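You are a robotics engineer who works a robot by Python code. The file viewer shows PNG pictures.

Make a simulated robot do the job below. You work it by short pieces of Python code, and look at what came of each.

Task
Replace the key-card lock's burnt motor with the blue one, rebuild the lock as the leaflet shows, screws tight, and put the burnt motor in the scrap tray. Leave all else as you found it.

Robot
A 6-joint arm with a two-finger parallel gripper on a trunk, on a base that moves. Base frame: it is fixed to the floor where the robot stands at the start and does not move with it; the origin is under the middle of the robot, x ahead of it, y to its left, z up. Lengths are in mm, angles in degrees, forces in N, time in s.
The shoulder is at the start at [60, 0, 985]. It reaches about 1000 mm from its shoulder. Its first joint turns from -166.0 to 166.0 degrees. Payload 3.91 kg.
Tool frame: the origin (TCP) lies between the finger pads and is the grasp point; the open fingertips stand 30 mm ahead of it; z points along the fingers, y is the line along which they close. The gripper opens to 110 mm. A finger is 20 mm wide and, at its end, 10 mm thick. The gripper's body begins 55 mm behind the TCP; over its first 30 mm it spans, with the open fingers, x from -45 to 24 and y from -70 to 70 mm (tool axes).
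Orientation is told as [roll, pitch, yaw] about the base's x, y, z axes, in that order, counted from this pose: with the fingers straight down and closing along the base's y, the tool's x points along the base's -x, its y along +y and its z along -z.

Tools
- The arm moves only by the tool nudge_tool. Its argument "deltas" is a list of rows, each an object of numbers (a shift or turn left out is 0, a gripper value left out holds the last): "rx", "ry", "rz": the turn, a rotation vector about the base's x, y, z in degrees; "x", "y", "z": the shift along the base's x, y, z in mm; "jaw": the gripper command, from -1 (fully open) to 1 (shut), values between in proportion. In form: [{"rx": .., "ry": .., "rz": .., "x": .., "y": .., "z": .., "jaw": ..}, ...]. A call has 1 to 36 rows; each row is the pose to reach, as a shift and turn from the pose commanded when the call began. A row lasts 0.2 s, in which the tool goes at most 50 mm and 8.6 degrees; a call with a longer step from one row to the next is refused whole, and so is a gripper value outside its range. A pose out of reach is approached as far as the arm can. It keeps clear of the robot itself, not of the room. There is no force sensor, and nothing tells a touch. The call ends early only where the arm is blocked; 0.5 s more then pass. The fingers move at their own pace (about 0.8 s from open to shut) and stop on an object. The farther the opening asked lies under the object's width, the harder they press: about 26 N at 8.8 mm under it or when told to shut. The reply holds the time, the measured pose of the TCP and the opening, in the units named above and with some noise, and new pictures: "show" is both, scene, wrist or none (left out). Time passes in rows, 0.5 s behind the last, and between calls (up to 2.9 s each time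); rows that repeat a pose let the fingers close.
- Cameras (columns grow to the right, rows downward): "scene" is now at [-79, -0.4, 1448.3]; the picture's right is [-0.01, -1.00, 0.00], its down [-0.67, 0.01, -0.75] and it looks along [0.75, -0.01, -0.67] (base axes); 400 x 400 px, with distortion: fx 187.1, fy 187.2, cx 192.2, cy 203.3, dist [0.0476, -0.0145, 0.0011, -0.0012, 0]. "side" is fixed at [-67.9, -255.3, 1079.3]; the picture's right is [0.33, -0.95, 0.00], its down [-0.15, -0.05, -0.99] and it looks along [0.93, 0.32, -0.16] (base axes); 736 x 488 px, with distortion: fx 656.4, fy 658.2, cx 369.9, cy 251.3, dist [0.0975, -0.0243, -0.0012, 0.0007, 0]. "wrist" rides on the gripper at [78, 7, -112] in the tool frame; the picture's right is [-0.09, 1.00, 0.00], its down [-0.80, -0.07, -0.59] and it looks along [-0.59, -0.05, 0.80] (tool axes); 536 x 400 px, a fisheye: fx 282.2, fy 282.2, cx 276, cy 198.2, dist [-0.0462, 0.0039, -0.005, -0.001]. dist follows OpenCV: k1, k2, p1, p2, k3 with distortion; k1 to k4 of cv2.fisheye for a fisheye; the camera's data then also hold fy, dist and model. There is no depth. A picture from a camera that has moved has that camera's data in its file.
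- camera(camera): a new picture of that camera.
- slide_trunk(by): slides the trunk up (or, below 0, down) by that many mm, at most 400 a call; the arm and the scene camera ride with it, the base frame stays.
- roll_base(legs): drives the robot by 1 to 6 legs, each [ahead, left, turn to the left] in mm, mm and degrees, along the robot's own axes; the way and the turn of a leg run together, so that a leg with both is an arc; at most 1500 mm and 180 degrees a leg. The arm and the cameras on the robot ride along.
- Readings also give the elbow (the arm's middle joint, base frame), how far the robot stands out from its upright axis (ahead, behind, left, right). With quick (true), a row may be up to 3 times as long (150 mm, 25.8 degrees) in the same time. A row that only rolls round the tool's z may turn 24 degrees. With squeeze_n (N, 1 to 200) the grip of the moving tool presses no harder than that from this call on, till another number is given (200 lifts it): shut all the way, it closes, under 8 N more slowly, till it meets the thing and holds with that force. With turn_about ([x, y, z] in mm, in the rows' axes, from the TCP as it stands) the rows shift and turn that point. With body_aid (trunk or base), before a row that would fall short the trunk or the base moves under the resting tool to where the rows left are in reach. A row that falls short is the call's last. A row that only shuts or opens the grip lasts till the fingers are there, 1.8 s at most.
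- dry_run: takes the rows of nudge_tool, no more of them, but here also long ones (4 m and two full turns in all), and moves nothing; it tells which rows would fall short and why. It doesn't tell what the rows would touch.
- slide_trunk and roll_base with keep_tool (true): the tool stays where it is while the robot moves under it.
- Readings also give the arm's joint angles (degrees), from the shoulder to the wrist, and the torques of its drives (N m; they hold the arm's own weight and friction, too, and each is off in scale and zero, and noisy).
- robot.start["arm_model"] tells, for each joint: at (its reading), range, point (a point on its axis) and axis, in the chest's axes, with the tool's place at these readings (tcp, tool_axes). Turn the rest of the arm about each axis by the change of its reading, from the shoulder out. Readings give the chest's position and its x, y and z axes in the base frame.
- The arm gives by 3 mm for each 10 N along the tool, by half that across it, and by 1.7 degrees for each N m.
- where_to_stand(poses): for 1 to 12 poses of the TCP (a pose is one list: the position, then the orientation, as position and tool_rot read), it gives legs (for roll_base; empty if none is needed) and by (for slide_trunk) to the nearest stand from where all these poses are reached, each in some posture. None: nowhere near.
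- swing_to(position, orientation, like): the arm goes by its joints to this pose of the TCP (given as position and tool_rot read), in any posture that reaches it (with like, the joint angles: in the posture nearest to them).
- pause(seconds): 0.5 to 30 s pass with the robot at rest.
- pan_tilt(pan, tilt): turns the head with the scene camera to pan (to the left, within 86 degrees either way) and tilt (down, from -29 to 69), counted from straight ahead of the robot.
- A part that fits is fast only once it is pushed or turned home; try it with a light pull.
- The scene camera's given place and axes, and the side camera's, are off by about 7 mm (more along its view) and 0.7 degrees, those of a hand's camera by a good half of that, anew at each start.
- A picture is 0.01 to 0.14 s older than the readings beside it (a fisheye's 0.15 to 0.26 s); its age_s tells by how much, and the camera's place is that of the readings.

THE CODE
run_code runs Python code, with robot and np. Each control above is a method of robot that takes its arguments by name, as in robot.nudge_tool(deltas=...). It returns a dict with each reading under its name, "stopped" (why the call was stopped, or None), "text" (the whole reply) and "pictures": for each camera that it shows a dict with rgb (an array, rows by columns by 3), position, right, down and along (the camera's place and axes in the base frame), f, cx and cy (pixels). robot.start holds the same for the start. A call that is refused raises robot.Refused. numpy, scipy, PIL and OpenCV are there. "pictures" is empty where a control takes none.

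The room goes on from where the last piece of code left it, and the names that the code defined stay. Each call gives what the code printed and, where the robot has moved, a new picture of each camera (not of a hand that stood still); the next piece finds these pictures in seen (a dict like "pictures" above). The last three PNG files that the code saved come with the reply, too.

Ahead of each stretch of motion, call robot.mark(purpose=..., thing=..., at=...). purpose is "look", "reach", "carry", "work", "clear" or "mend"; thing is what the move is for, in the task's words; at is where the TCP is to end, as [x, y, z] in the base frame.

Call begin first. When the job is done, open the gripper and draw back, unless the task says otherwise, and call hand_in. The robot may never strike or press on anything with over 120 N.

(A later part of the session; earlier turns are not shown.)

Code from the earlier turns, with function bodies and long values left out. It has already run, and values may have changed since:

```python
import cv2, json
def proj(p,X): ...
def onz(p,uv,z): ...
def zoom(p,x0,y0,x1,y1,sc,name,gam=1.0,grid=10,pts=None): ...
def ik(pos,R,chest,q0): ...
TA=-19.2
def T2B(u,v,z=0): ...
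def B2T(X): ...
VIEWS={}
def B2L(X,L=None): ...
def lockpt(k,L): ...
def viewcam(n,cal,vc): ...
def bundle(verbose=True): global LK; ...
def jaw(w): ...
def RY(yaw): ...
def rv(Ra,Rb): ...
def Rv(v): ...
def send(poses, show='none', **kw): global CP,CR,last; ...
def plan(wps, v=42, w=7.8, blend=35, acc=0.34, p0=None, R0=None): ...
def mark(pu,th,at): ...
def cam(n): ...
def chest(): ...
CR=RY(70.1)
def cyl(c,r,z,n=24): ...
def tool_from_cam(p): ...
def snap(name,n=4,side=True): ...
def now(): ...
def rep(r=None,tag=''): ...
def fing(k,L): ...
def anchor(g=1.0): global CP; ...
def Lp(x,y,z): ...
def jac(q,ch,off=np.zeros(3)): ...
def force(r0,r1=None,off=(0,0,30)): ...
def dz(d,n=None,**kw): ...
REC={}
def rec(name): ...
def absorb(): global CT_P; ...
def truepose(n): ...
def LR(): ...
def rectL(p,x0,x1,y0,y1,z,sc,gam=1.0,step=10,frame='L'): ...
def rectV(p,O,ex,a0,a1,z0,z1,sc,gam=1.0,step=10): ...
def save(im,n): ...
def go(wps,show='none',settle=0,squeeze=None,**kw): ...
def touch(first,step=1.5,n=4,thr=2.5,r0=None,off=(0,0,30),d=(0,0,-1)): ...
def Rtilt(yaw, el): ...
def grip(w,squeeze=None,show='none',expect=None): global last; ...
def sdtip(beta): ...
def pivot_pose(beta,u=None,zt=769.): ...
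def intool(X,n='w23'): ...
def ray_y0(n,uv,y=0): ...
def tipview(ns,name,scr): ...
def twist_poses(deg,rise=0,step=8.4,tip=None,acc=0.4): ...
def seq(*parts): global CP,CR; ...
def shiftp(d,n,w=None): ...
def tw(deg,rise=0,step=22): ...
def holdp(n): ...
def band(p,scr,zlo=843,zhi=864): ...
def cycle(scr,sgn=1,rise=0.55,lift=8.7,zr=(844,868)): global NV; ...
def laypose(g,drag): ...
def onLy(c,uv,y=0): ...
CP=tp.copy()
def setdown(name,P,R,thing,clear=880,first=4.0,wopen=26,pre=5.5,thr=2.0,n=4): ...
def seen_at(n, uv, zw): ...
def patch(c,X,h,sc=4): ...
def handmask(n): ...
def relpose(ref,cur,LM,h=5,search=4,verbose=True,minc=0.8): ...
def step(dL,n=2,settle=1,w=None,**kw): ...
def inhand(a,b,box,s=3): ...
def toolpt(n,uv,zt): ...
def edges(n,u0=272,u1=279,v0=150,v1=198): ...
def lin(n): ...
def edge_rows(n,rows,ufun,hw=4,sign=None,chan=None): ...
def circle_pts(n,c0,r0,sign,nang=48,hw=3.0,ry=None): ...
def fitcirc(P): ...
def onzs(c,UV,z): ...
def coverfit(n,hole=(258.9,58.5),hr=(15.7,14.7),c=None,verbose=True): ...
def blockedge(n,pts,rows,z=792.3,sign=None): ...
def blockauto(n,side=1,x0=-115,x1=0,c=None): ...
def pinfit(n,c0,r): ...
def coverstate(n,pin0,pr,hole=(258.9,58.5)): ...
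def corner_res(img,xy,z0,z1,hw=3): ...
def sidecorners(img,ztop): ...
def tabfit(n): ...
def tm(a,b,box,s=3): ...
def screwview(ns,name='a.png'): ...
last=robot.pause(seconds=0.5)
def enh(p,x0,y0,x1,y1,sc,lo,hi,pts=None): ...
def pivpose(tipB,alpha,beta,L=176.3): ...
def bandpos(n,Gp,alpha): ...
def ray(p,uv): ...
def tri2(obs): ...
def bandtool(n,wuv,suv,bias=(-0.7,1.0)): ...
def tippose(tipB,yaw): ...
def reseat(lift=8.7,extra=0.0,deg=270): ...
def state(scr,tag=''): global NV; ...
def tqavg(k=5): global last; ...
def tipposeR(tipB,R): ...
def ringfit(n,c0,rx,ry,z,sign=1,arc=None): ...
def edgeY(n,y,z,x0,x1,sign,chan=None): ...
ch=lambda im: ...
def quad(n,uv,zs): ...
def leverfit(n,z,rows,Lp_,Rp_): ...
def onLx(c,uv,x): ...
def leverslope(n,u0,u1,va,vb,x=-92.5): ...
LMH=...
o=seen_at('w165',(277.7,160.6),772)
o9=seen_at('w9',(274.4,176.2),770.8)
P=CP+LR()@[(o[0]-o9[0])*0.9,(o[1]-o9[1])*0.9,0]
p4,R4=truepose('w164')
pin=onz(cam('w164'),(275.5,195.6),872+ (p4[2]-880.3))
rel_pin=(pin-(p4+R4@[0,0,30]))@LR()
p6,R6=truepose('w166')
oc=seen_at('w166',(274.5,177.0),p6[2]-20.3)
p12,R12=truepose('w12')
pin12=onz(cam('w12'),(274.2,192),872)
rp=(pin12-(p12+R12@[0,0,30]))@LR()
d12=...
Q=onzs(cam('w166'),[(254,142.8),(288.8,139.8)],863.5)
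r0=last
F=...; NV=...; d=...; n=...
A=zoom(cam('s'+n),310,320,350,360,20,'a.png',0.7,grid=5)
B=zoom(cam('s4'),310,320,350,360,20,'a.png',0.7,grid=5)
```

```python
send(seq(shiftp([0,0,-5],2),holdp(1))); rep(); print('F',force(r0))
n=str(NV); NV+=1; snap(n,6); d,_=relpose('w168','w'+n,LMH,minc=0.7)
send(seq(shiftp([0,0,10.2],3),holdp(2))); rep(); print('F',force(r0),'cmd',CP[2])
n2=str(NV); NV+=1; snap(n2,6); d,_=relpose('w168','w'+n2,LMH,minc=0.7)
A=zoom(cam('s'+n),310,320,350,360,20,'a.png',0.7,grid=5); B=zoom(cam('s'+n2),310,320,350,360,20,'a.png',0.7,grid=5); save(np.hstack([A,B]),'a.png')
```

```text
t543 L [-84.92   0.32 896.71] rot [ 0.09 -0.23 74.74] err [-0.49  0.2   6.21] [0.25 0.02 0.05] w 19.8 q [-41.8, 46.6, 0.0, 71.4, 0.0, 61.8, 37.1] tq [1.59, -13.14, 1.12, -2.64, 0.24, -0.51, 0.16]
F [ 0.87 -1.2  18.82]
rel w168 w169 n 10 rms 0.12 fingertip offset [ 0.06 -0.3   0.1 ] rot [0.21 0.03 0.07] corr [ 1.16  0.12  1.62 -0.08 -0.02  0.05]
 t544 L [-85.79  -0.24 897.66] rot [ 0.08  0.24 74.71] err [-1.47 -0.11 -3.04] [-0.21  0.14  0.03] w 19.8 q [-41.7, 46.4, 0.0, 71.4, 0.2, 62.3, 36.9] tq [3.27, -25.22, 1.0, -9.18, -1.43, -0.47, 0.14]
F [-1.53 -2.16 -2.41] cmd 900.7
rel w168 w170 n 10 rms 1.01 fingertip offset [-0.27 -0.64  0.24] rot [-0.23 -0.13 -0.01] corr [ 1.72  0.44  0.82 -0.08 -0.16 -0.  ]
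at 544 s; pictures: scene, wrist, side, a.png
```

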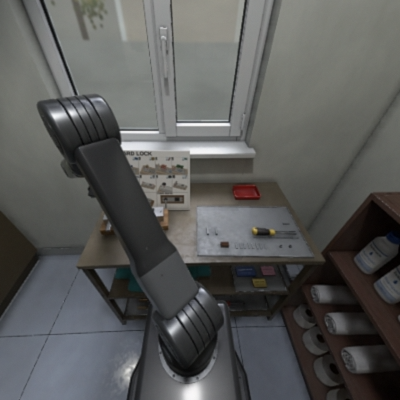

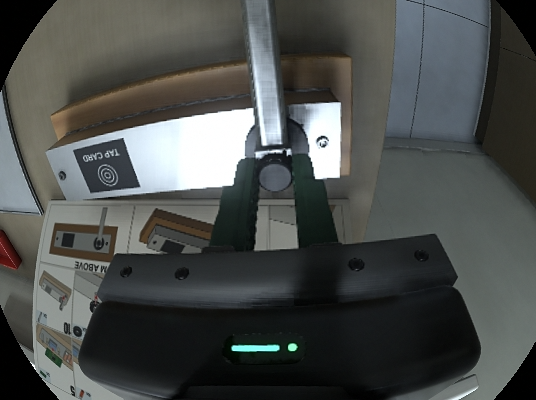

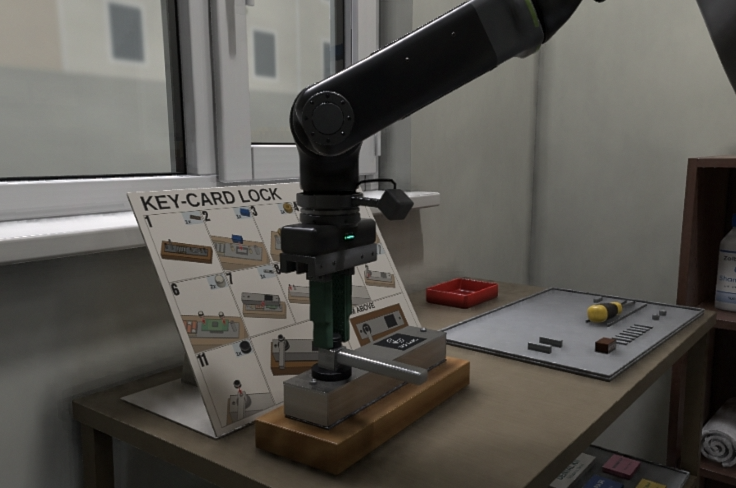

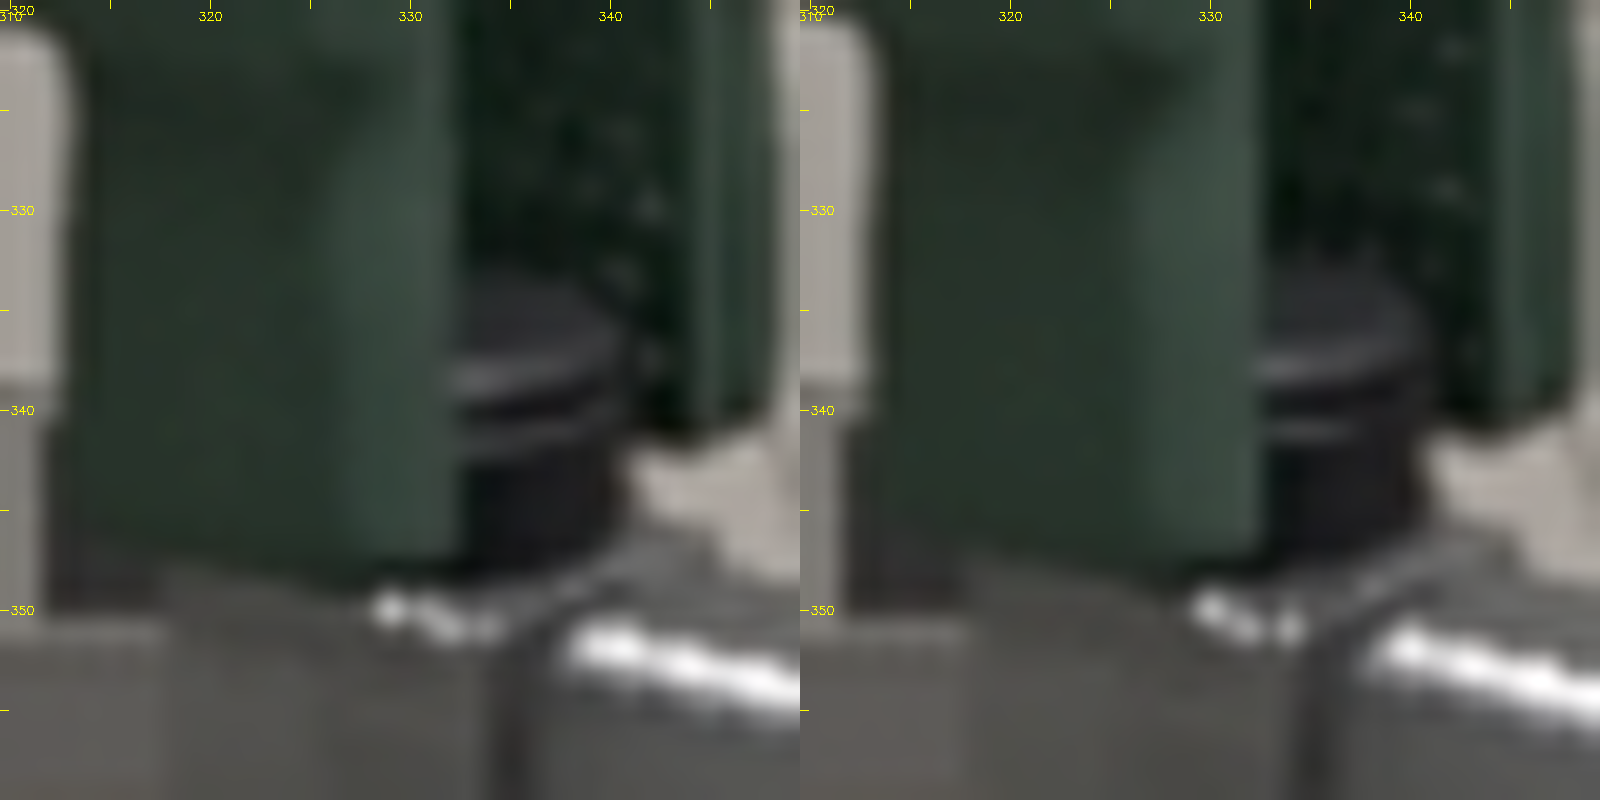

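```python
A=zoom(cam('w105'),400,140,536,290,6,'a.png',0.9); B=zoom(cam('w120'),20,0,120,60,6,'b.png',0.9); zoom(cam('w156'),40,190,140,320,6,'c.png',0.9)
tr=[T2B(u,v,790) for u,v in((705,365),(840,365),(840,470),(705,470))]
zoom(cam('w105'),400,140,536,290,6,'a.png',0.9,pts=proj(cam('w105'),tr))
zoom(cam('s170'),415,265,510,320,10,'b.png',0.9,pts=proj(cam('s170'),tr))
zoom(cam('w156'),40,190,140,320,6,'c.png',0.9,pts=proj(cam('w156'),tr))
q=np.array(REC['burnt_down']['r']['joint angles'])
for uv in ((745,400),(760,410),(772,418)):
    for z in (802,860):
        for yaw in (-21.5,158.5):
            res=ik(T2B(*uv,z),RY(yaw),chest(),q+np.array([0,0,0,0,0,0,-180 if yaw>0 else 0])); print(uv,z,yaw,res[0].round(0),'%.2f'%res[1])
```

```text
(745, 400) 802 -21.5 [19. 76.  0. 28.  0. 77. 73.] 0.00
(745, 400) 802 158.5 [  19.   76.    0.   28.    0.   77. -107.] 0.00
(745, 400) 860 -21.5 [19. 72.  0. 26.  0. 82. 73.] 0.00
(745, 400) 860 158.5 [  19.   72.    0.   26.    0.   82. -107.] 0.00
(760, 410) 802 -21.5 [20. 79.  0. 21.  0. 80. 72.] 0.00
(760, 410) 802 158.5 [  20.   79.    0.   21.    0.   80. -108.] 0.00
(760, 410) 860 -21.5 [20. 75.  0. 19.  0. 86. 72.] 0.00
(760, 410) 860 158.5 [  20.   75.    0.   19.    0.   86. -108.] 0.00
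(772, 418) 802 -21.5 [20. 82.  0. 15.  0. 84. 71.] 0.00
(772, 418) 802 158.5 [  20.   82.    0.   14.    0.   84. -109.] 0.00
(772, 418) 860 -21.5 [20. 79.  0. 12.  0. 89. 71.] 0.00
(772, 418) 860 158.5 [  20.   79.    0.   12.    0.   89. -109.] 0.00
at 544 s; pictures: a.png, b.png, c.png
```

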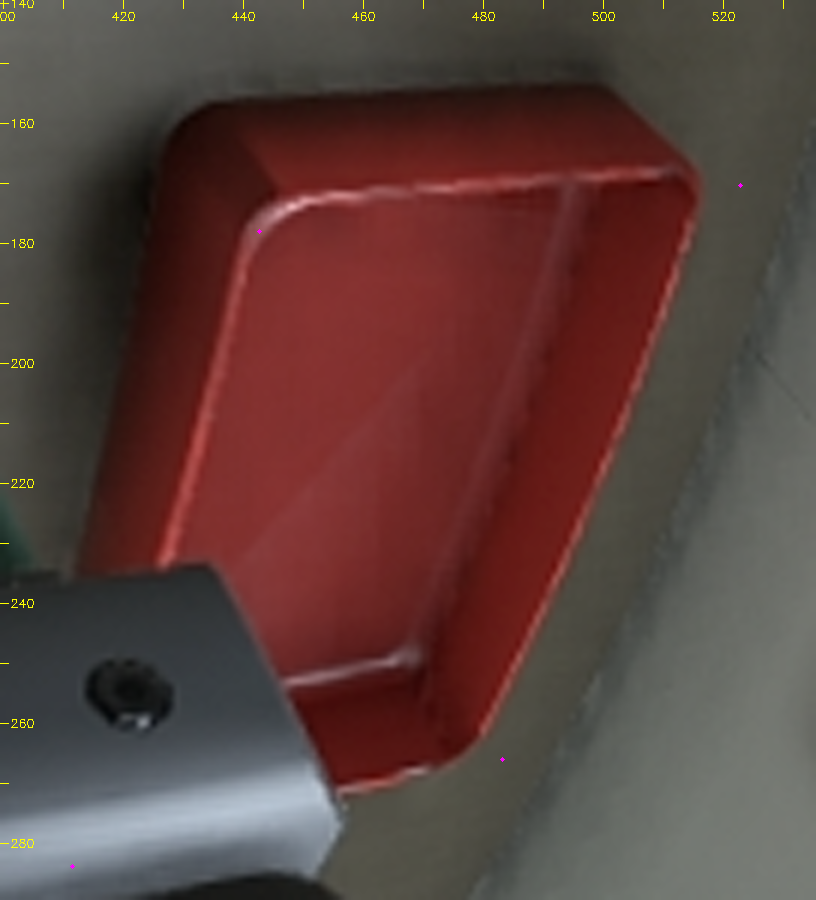

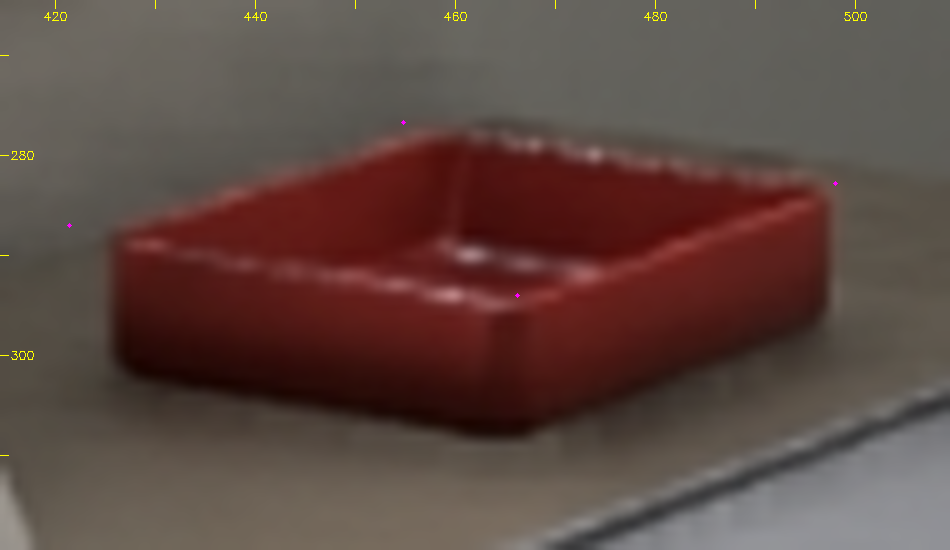

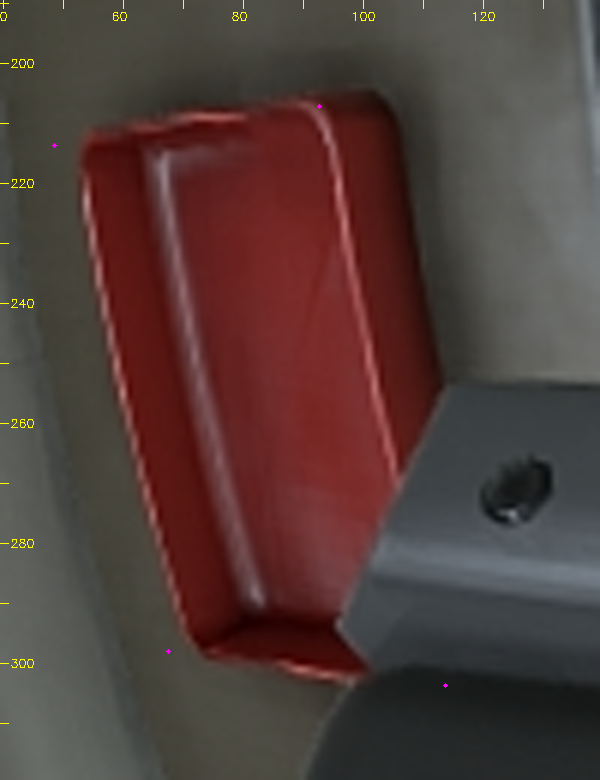

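```python
mark('clear','black push cap',CP+[0,0,25])
send([(CP+[0,0,-2.5],CR,32)]); grip(32)
Bd=REC['burnt_down']; P=Bd['CP'].copy(); P[2]=824
mark('reach','burnt motor',np.r_[P[:2],803])
go([(CP+[0,0,26],CR,None,16),(Lp(150,-85,915),RY(28),32,46),(np.r_[P[:2],872],Bd['CR'],32,42),(P,Bd['CR'],32,16)],blend=18,settle=3)
n=str(NV); NV+=1; snap(n,8); print(n)
ks=[k for k in VIEWS if k[0]=='w' and np.linalg.norm(truepose(k)[0][:2]-P[:2])<6]; print(ks,[truepose(k)[0][2].round(1) for k in ks])
ims=[zoom(cam(k),225,110,325,210,7,'a.png',0.7) for k in ('w'+n,ks[-2])]; save(np.hstack(ims),'a.png')
A=zoom(cam('s'+n),280,310,470,450,5,'b.png',0.8); B=zoom(cam('s1'),280,310,470,450,5,'b.png',0.8); save(np.hstack([A,B]),'b.png')
```

```text
t545 L [-83.56   0.96 897.65] rot [ 0.08  0.33 74.77] err [ 1.    0.46 -0.55] [-0.3   0.16  0.09] w 31.6 q [-41.6, 46.6, 0.0, 71.2, 0.2, 62.3, 36.9] tq [1.51, -23.53, 1.24, -8.01, -0.84, -0.1, 0.18]
 t550 L [ 393.2  -167.81  823.92] rot [  0.01   0.06 -21.57] err [ 0.62 -1.06 -0.08] [ 0.03  0.05 -0.07] w 31.6 q [14.6, 36.7, 0.0, 110.4, -0.1, 32.9, 77.2] tq [1.68, -16.16, 1.19, -4.47, -0.53, -0.09, 0.18]
171
['wburnt_d', 'wburnt_o', 'w171'] [np.float64(801.6), np.float64(799.8), np.float64(823.9)]
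at 550 s; pictures: scene, wrist, side, a.png, b.png
```

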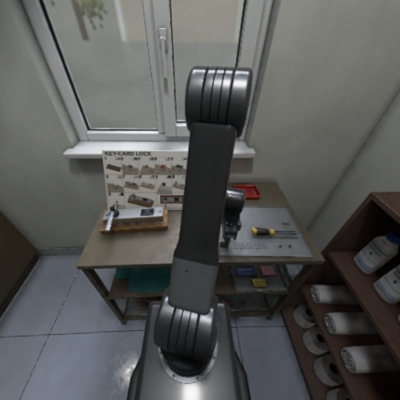

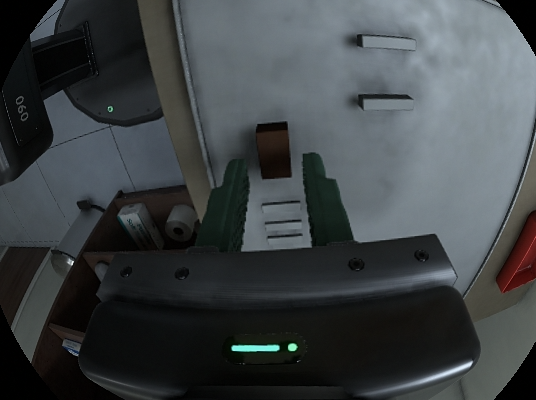

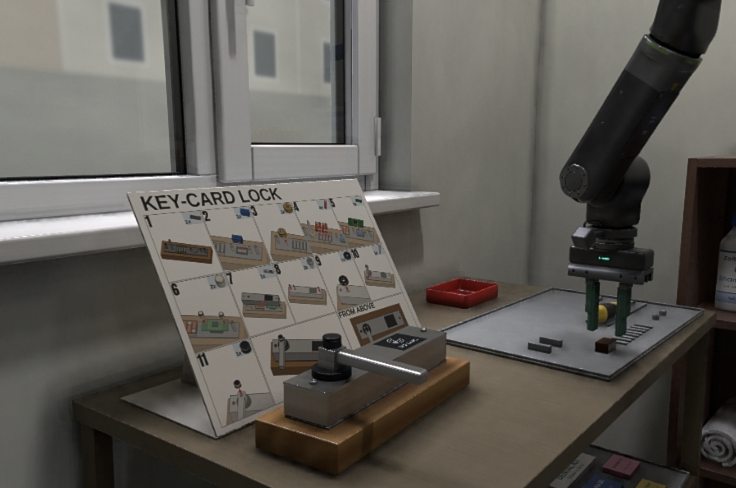

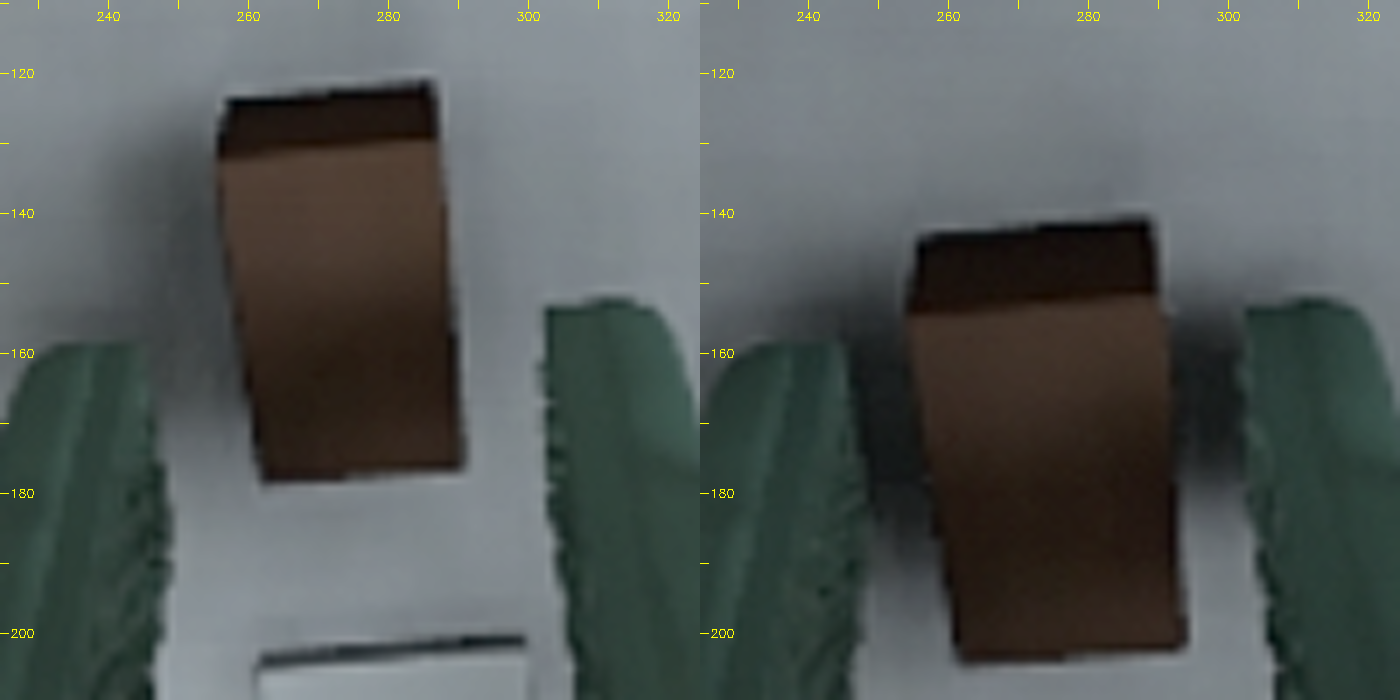

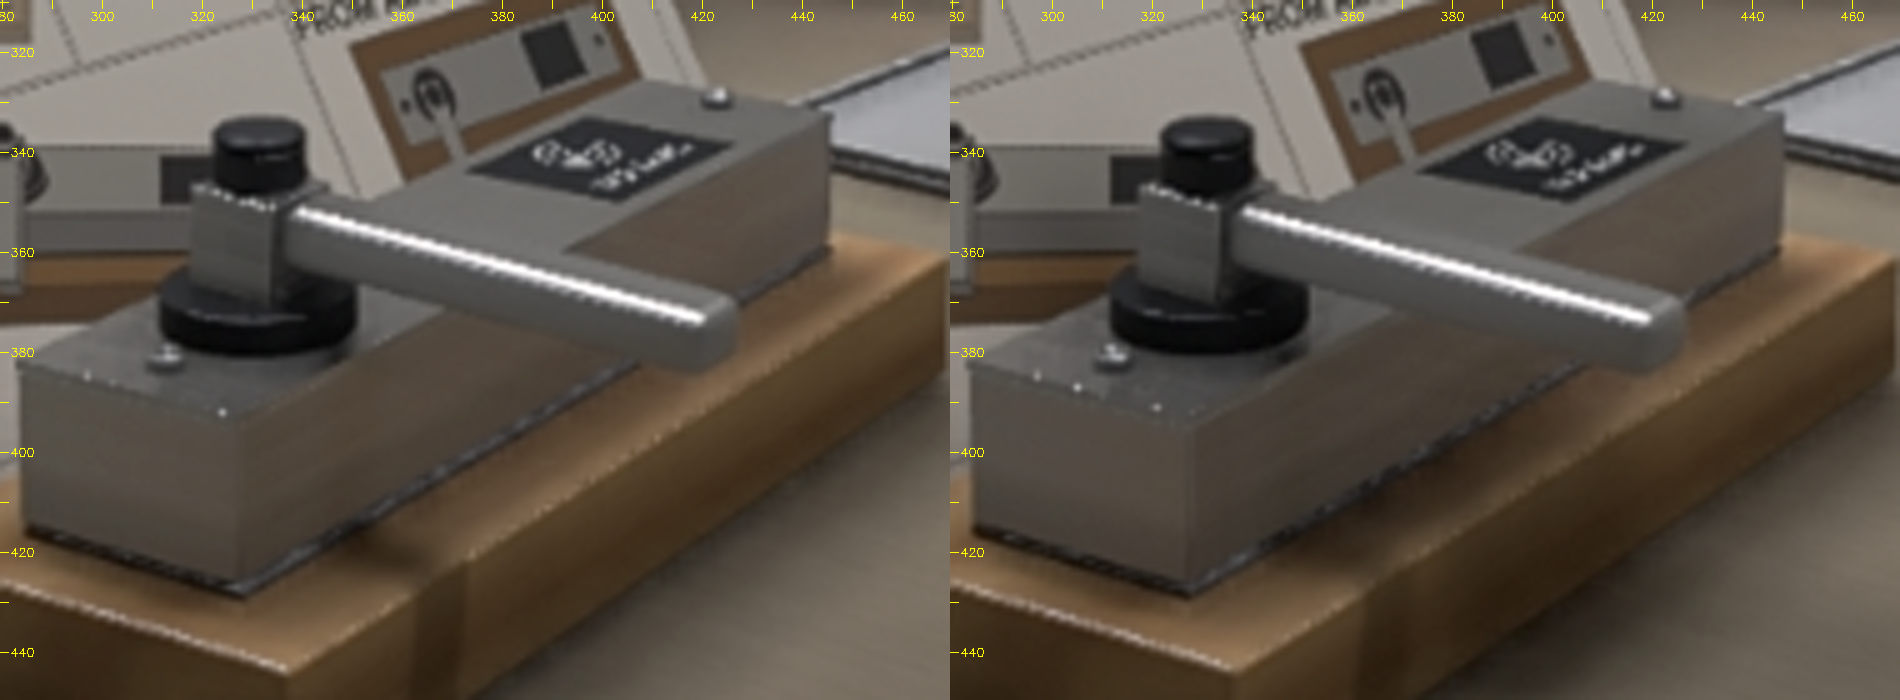

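```python
o=seen_at('w171',(274,155),779); print(o)
P=CP+LR()@[np.clip(o[0],-4,4)*0.8,np.clip(o[1],-3,3)*0.8,0]; P[2]=800
mark('reach','burnt motor',P)
go([(np.r_[P[:2],809],CR,None,12),(P,CR,None,7)],blend=3,settle=1)
grip(0,200,expect=18.9); rec('burnt_pick')
if abs(last['width']-18.9)<1.5:
    Pt=T2B(757,408,806)
    mark('carry','burnt motor',np.r_[Pt[:2],798])
    go([(CP+[0,0,14],CR,None,12),(T2B(615,100,858),CR,None,32),(T2B(750,395,856),RY(TA),None,42),(Pt+[0,0,25],RY(TA),None,18),(Pt,RY(TA),None,9)],blend=18,settle=3)
    n=str(NV); NV+=1; snap(n,6); print(n,B2T(now()[0]))
    zoom(cam('s'+n),405,220,525,320,8,'b.png',0.8)
```

```text
[-2.16 -0.05  0.  ]
 t551 L [ 389.91 -166.33  799.15] rot [  0.12  -0.05 -21.49] err [-0.48  0.83 -0.85] [ 0.09 -0.09  0.01] w 31.6 q [14.1, 40.3, 0.0, 110.9, -0.1, 28.8, 77.7] tq [2.55, -17.12, 0.69, -3.32, -0.38, -0.07, 0.16]
 t552 L [ 390.34 -166.69  799.62] rot [  0.07  -0.02 -21.5 ] err [-0.16  0.36 -0.38] [ 0.06 -0.05  0.  ] w 18.8 q [14.2, 40.3, 0.0, 110.9, -0.1, 28.9, 77.6] tq [1.6, -16.49, 1.11, -3.7, -0.41, -0.04, 0.17]
 t557 L [575.2  166.28 806.38] rot [  0.13   0.22 -19.19] err [-1.41 -0.71  0.38] [0.2  0.17 0.01] w 18.8 q [19.4, 76.9, 0.0, 23.8, 0.1, 79.1, 69.8] tq [2.25, -31.62, 0.92, -9.63, -1.04, -0.05, 0.24]
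172 [755.9  406.86 806.38]
at 557 s; pictures: scene, wrist, side, b.png
```

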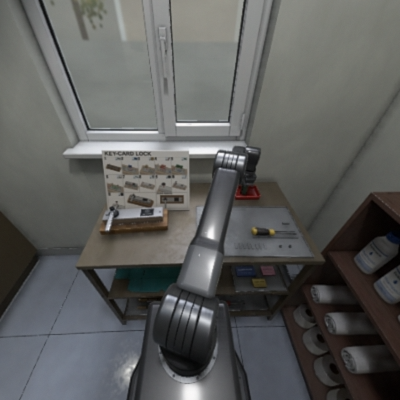

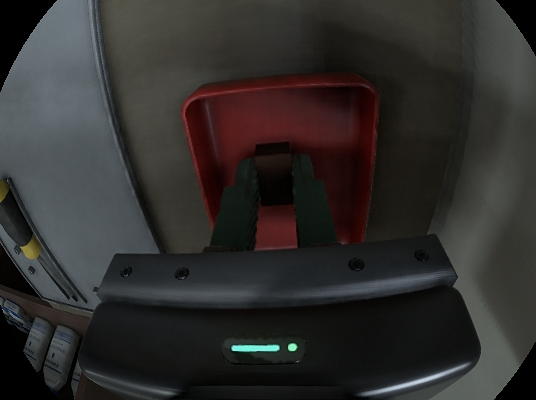

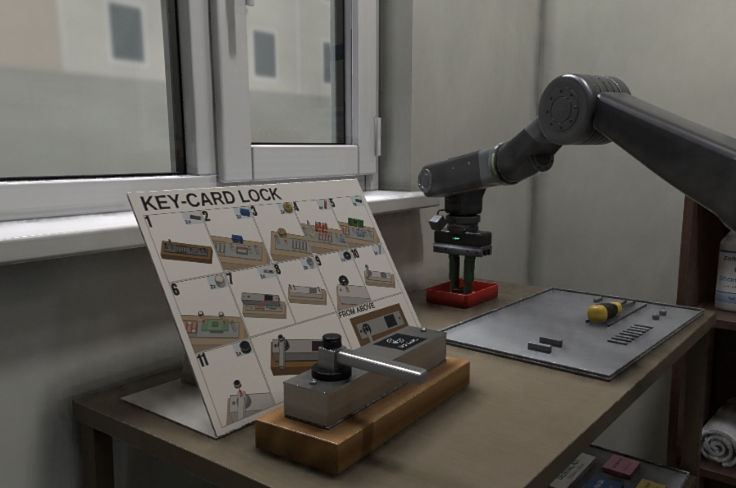

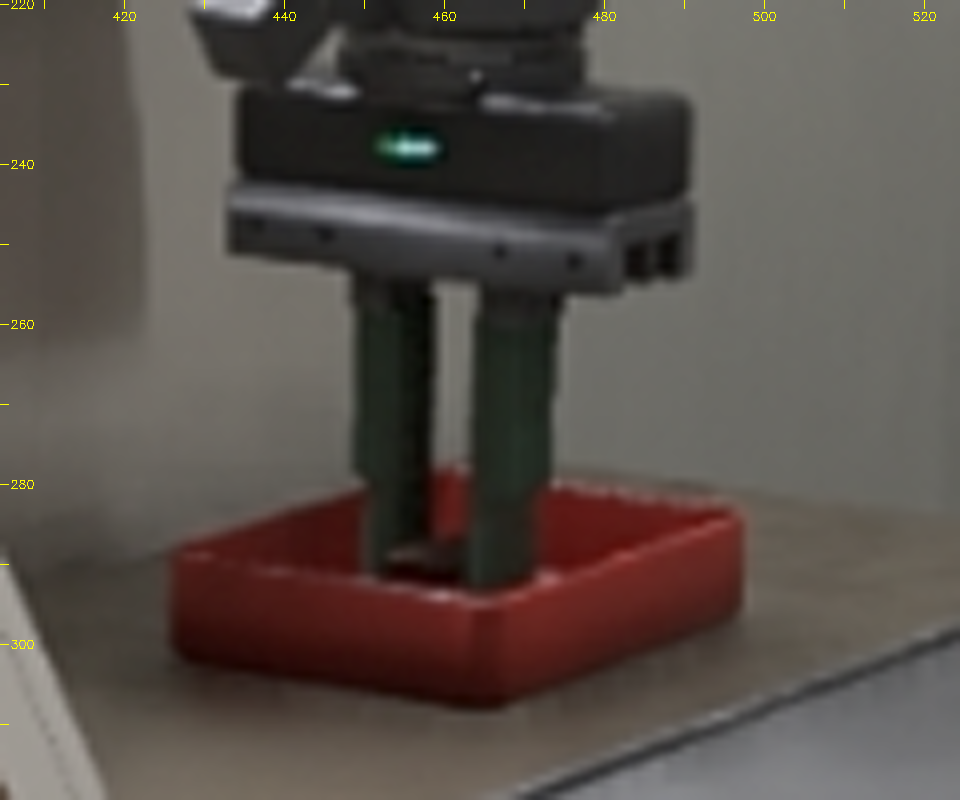

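```python
r0=last
ok=touch(7.0,1.8,4,thr=2.0,r0=r0); print(ok)
mark('clear','burnt motor',T2B(640,230,960))
grip(32)
go([(CP+[0,0,62],CR,None,18)],settle=2)
n=str(NV); NV+=1; snap(n,6); print(n)
zoom(cam('w'+n),180,40,380,240,4,'a.png',0.7)
```

```text
z 799.7 cmd 799.0 F [ 0.81 -0.33 -0.71]
  z 798.2 cmd 797.2 F [ 0.19 -0.73  2.  ]
True
 t559 L [575.99 167.27 797.67] rot [  0.06   0.16 -19.09] err [-0.4   0.03  0.47] [0.11 0.14 0.11] w 31.9 q [19.4, 77.8, 0.0, 23.5, 0.1, 78.6, 69.7] tq [1.74, -32.48, 1.2, -9.25, -0.9, -0.18, 0.24]
 t561 L [575.62 168.73 857.46] rot [  0.05   0.17 -19.  ] err [-0.37  1.53 -1.74] [0.1  0.15 0.2 ] w 31.9 q [19.4, 74.3, 0.0, 21.0, 0.1, 84.6, 69.8] tq [1.91, -31.32, 1.17, -9.42, -0.9, -0.11, 0.13]
173
at 561 s; pictures: scene, wrist, side, a.png
```

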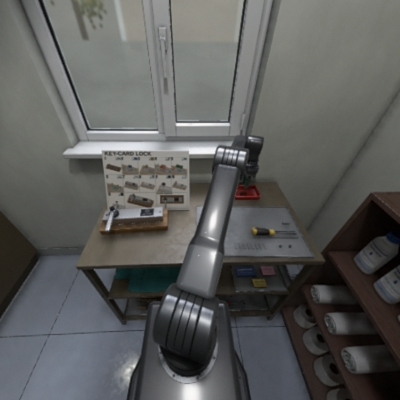

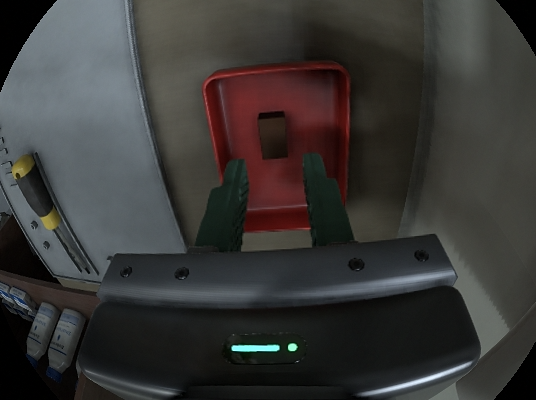

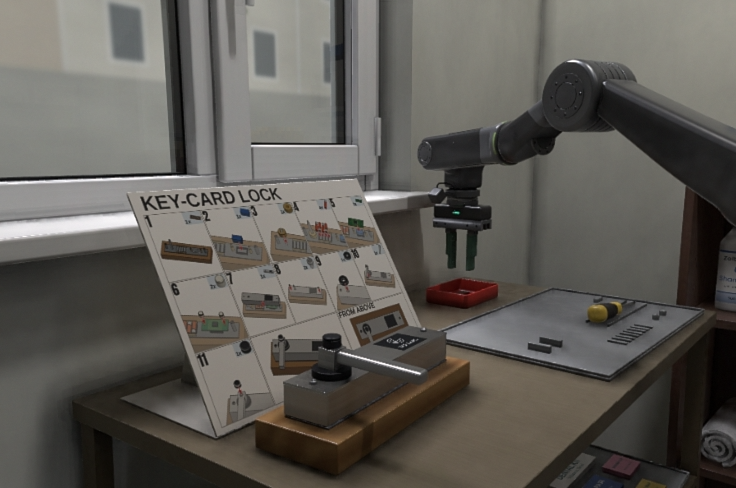

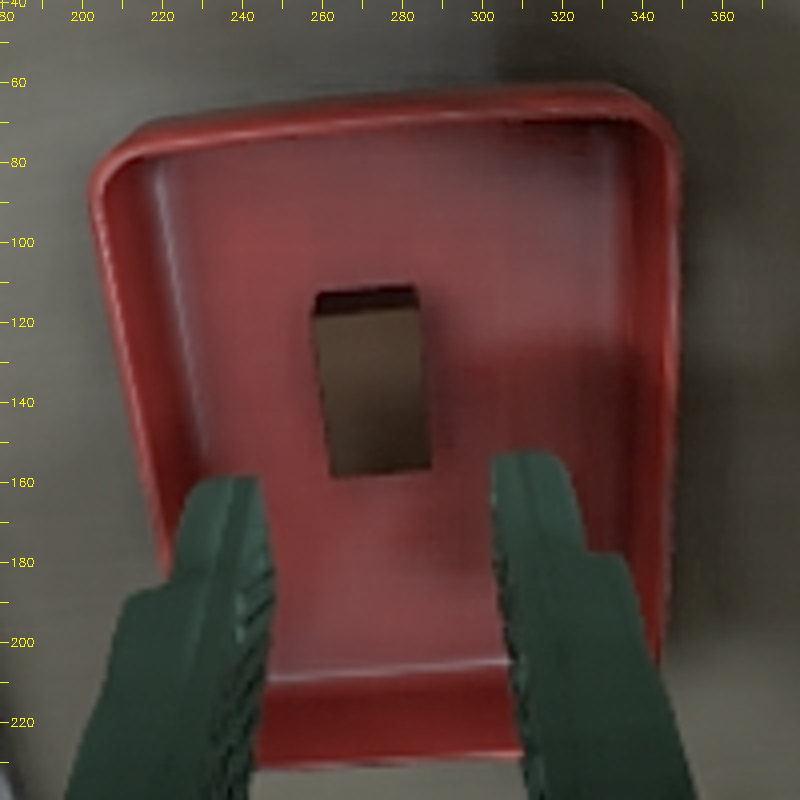

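```python
Pe=T2B(620,90,1000)
mark('clear','burnt motor',Pe)
go([(T2B(730,350,885),CR,70,30),(Pe,CR,110,45)],blend=25,settle=2)
n=str(NV); NV+=1; snap(n,8); print(n,last['width'])
save(np.vstack([cv2.resize(cam(k)['rgb'][150:488,100:736],None,fx=2.4,fy=2.4,interpolation=cv2.INTER_CUBIC) for k in ('s'+n,'s1')]),'a.png')
zoom(cam('w'+n),0,0,536,280,3,'b.png',0.9,grid=0)
A=zoom(cam('s'+n),570,280,690,345,8,'c.png',0.8); B=zoom(cam('s105'),570,280,690,345,8,'c.png',0.8); C=zoom(cam('s1'),570,280,690,345,8,'c.png',0.8); save(np.vstack([A,B,C]),'c.png')
```

```text
t564 L [ 418.91 -141.66 1000.06] rot [  0.09   0.17 -19.11] err [ 0.46 -1.17  0.06] [0.14 0.13 0.09] w 109.9 q [17.0, 20.4, 0.0, 94.8, 0.2, 64.8, 72.1] tq [2.32, -13.27, 1.02, -8.24, -0.9, -0.07, 0.14]
174 109.9
at 564 s; pictures: scene, wrist, side, a.png, b.png, c.png
```

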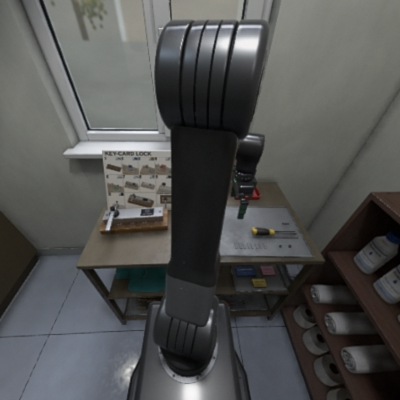

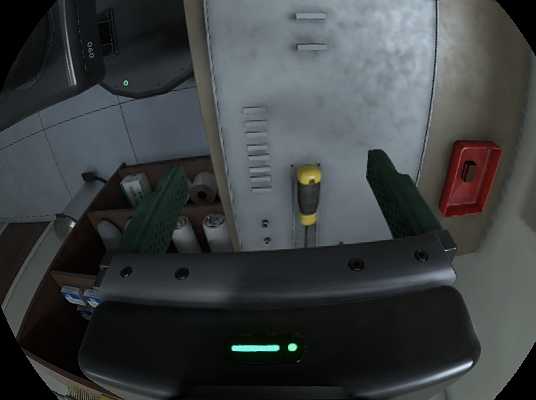

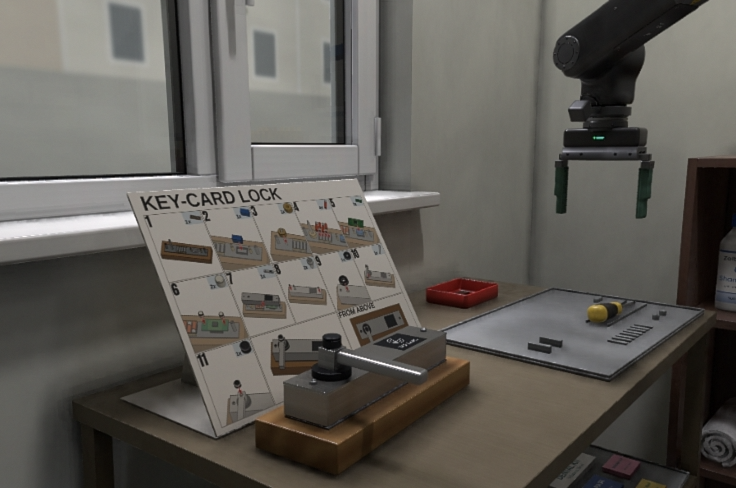

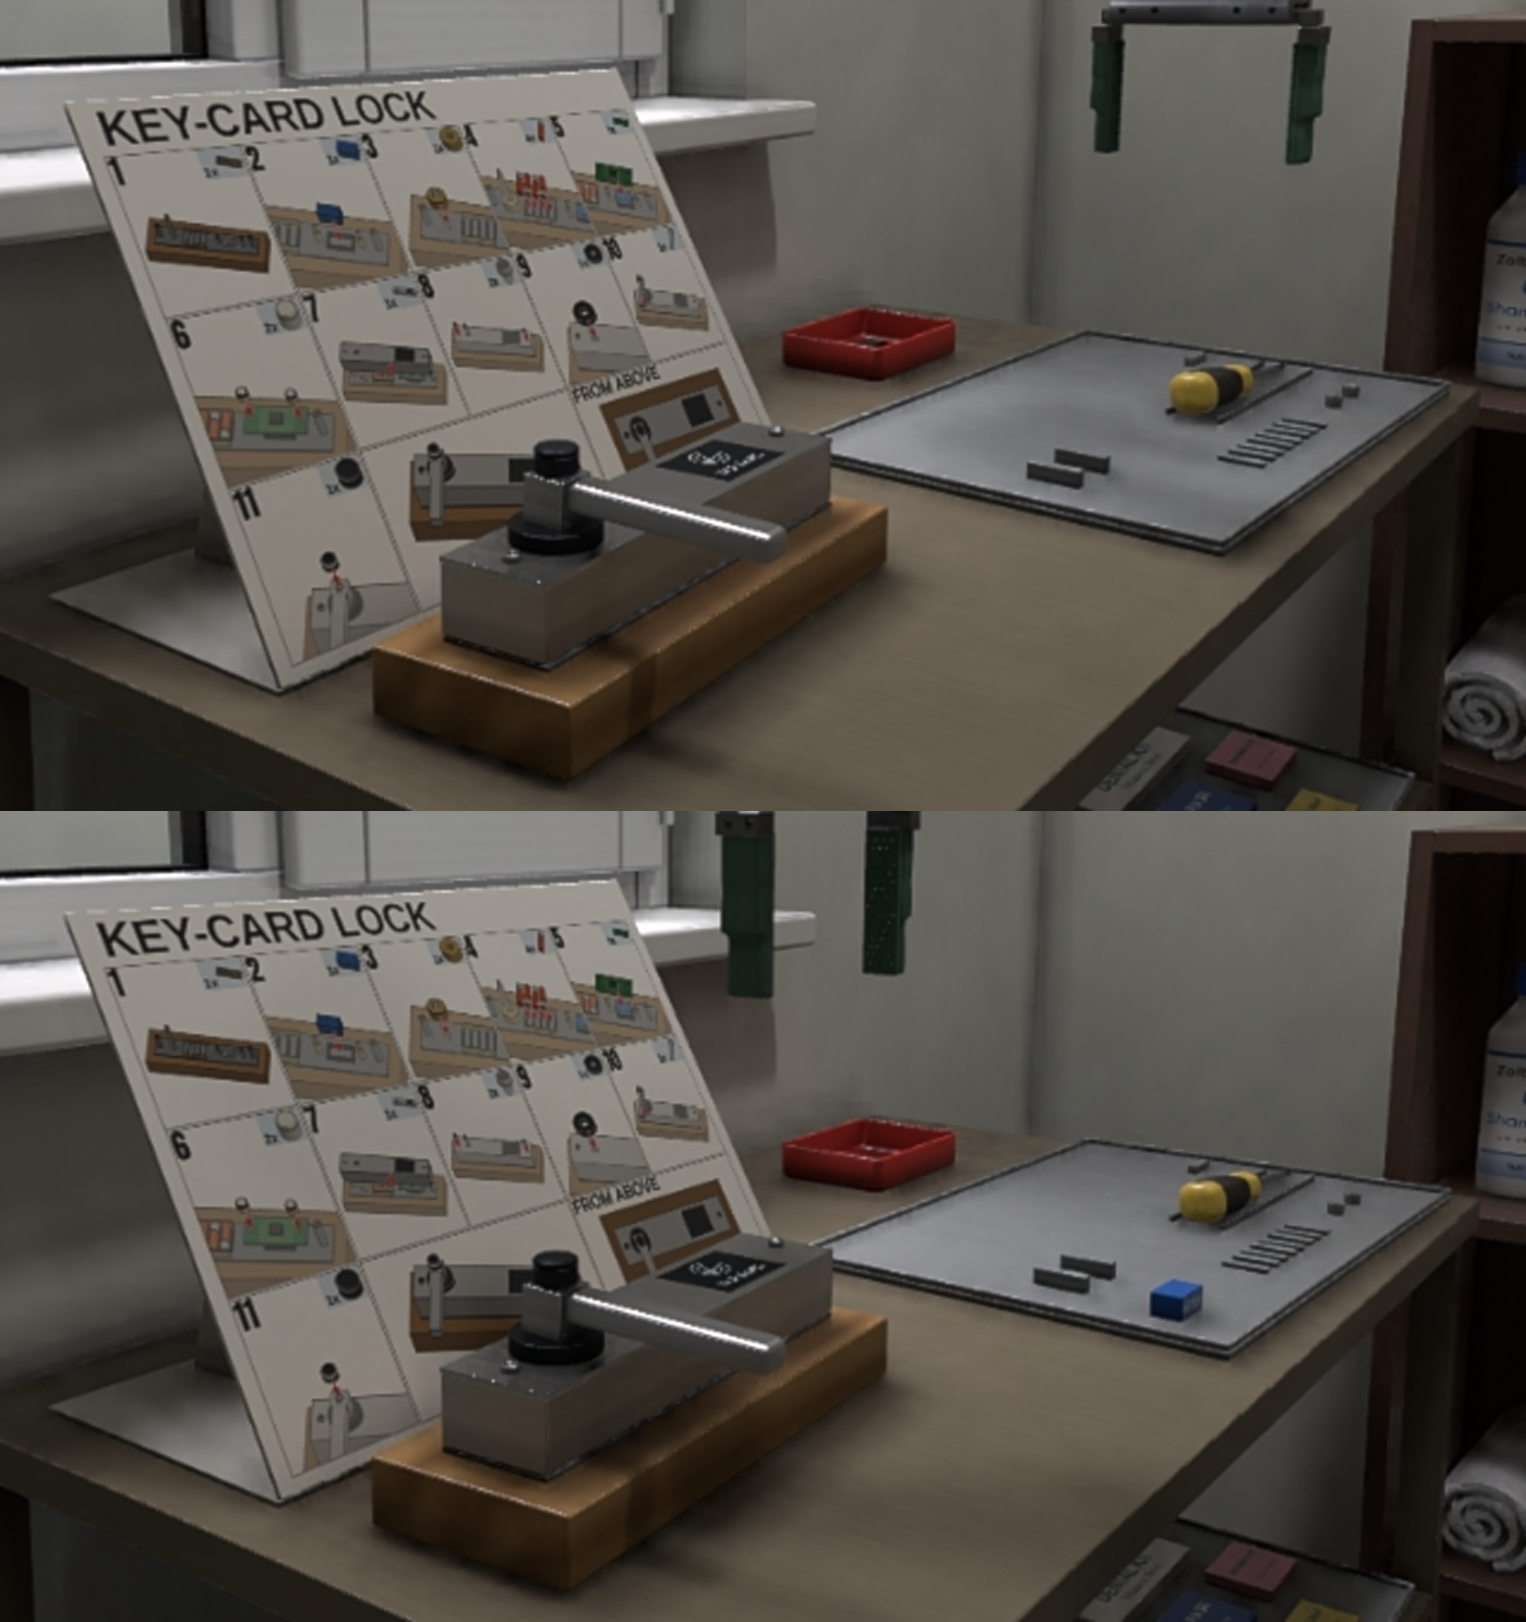

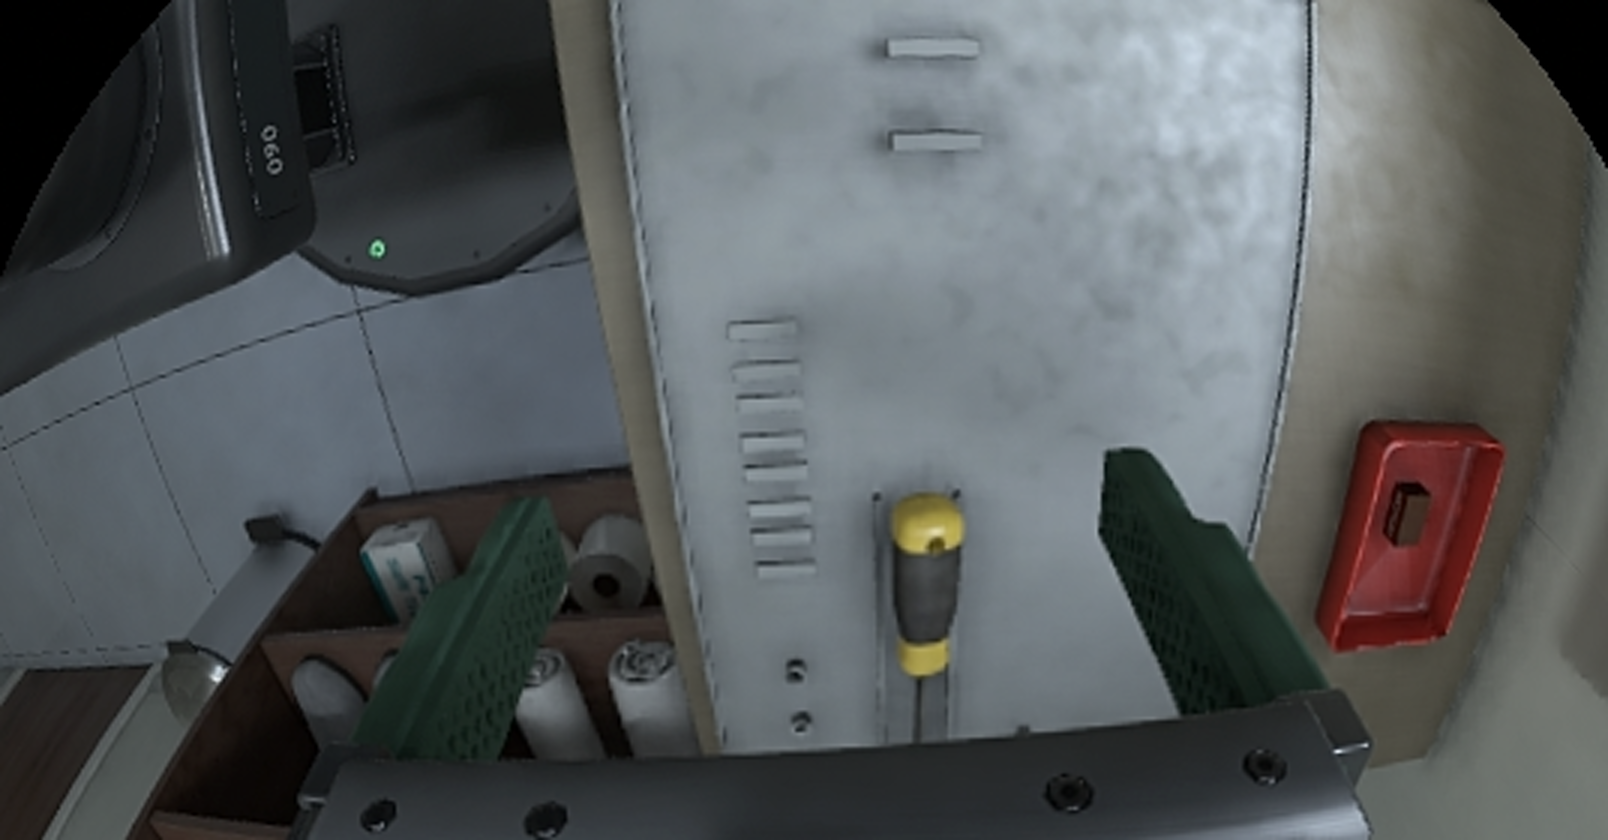

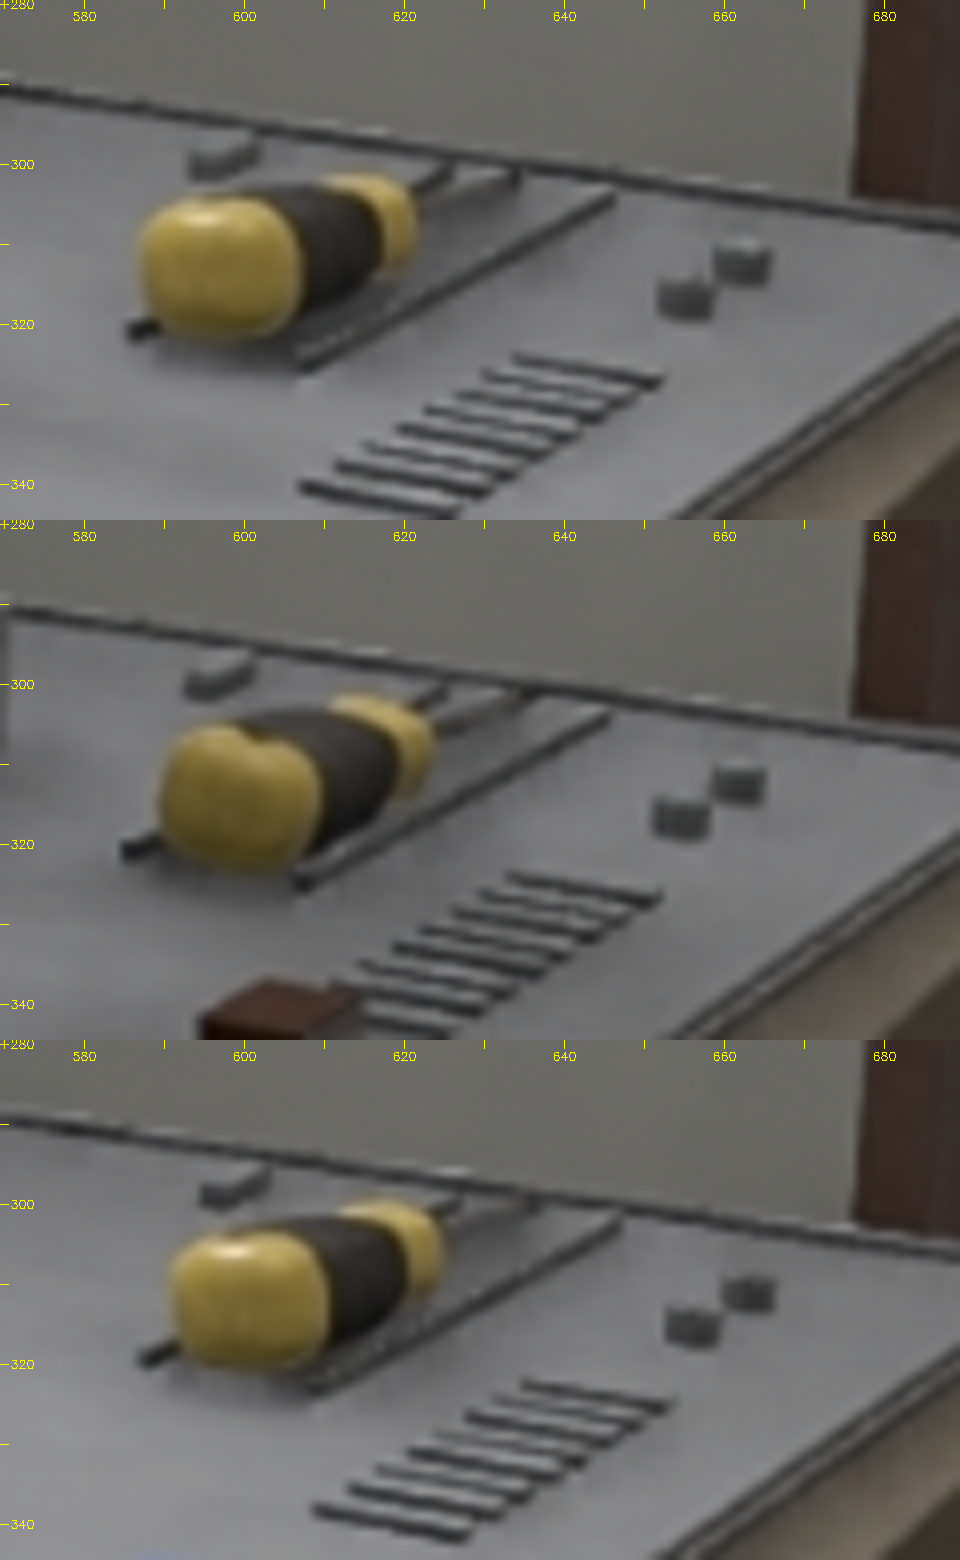

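Request:
hand_in()

```text
Handed in.
```

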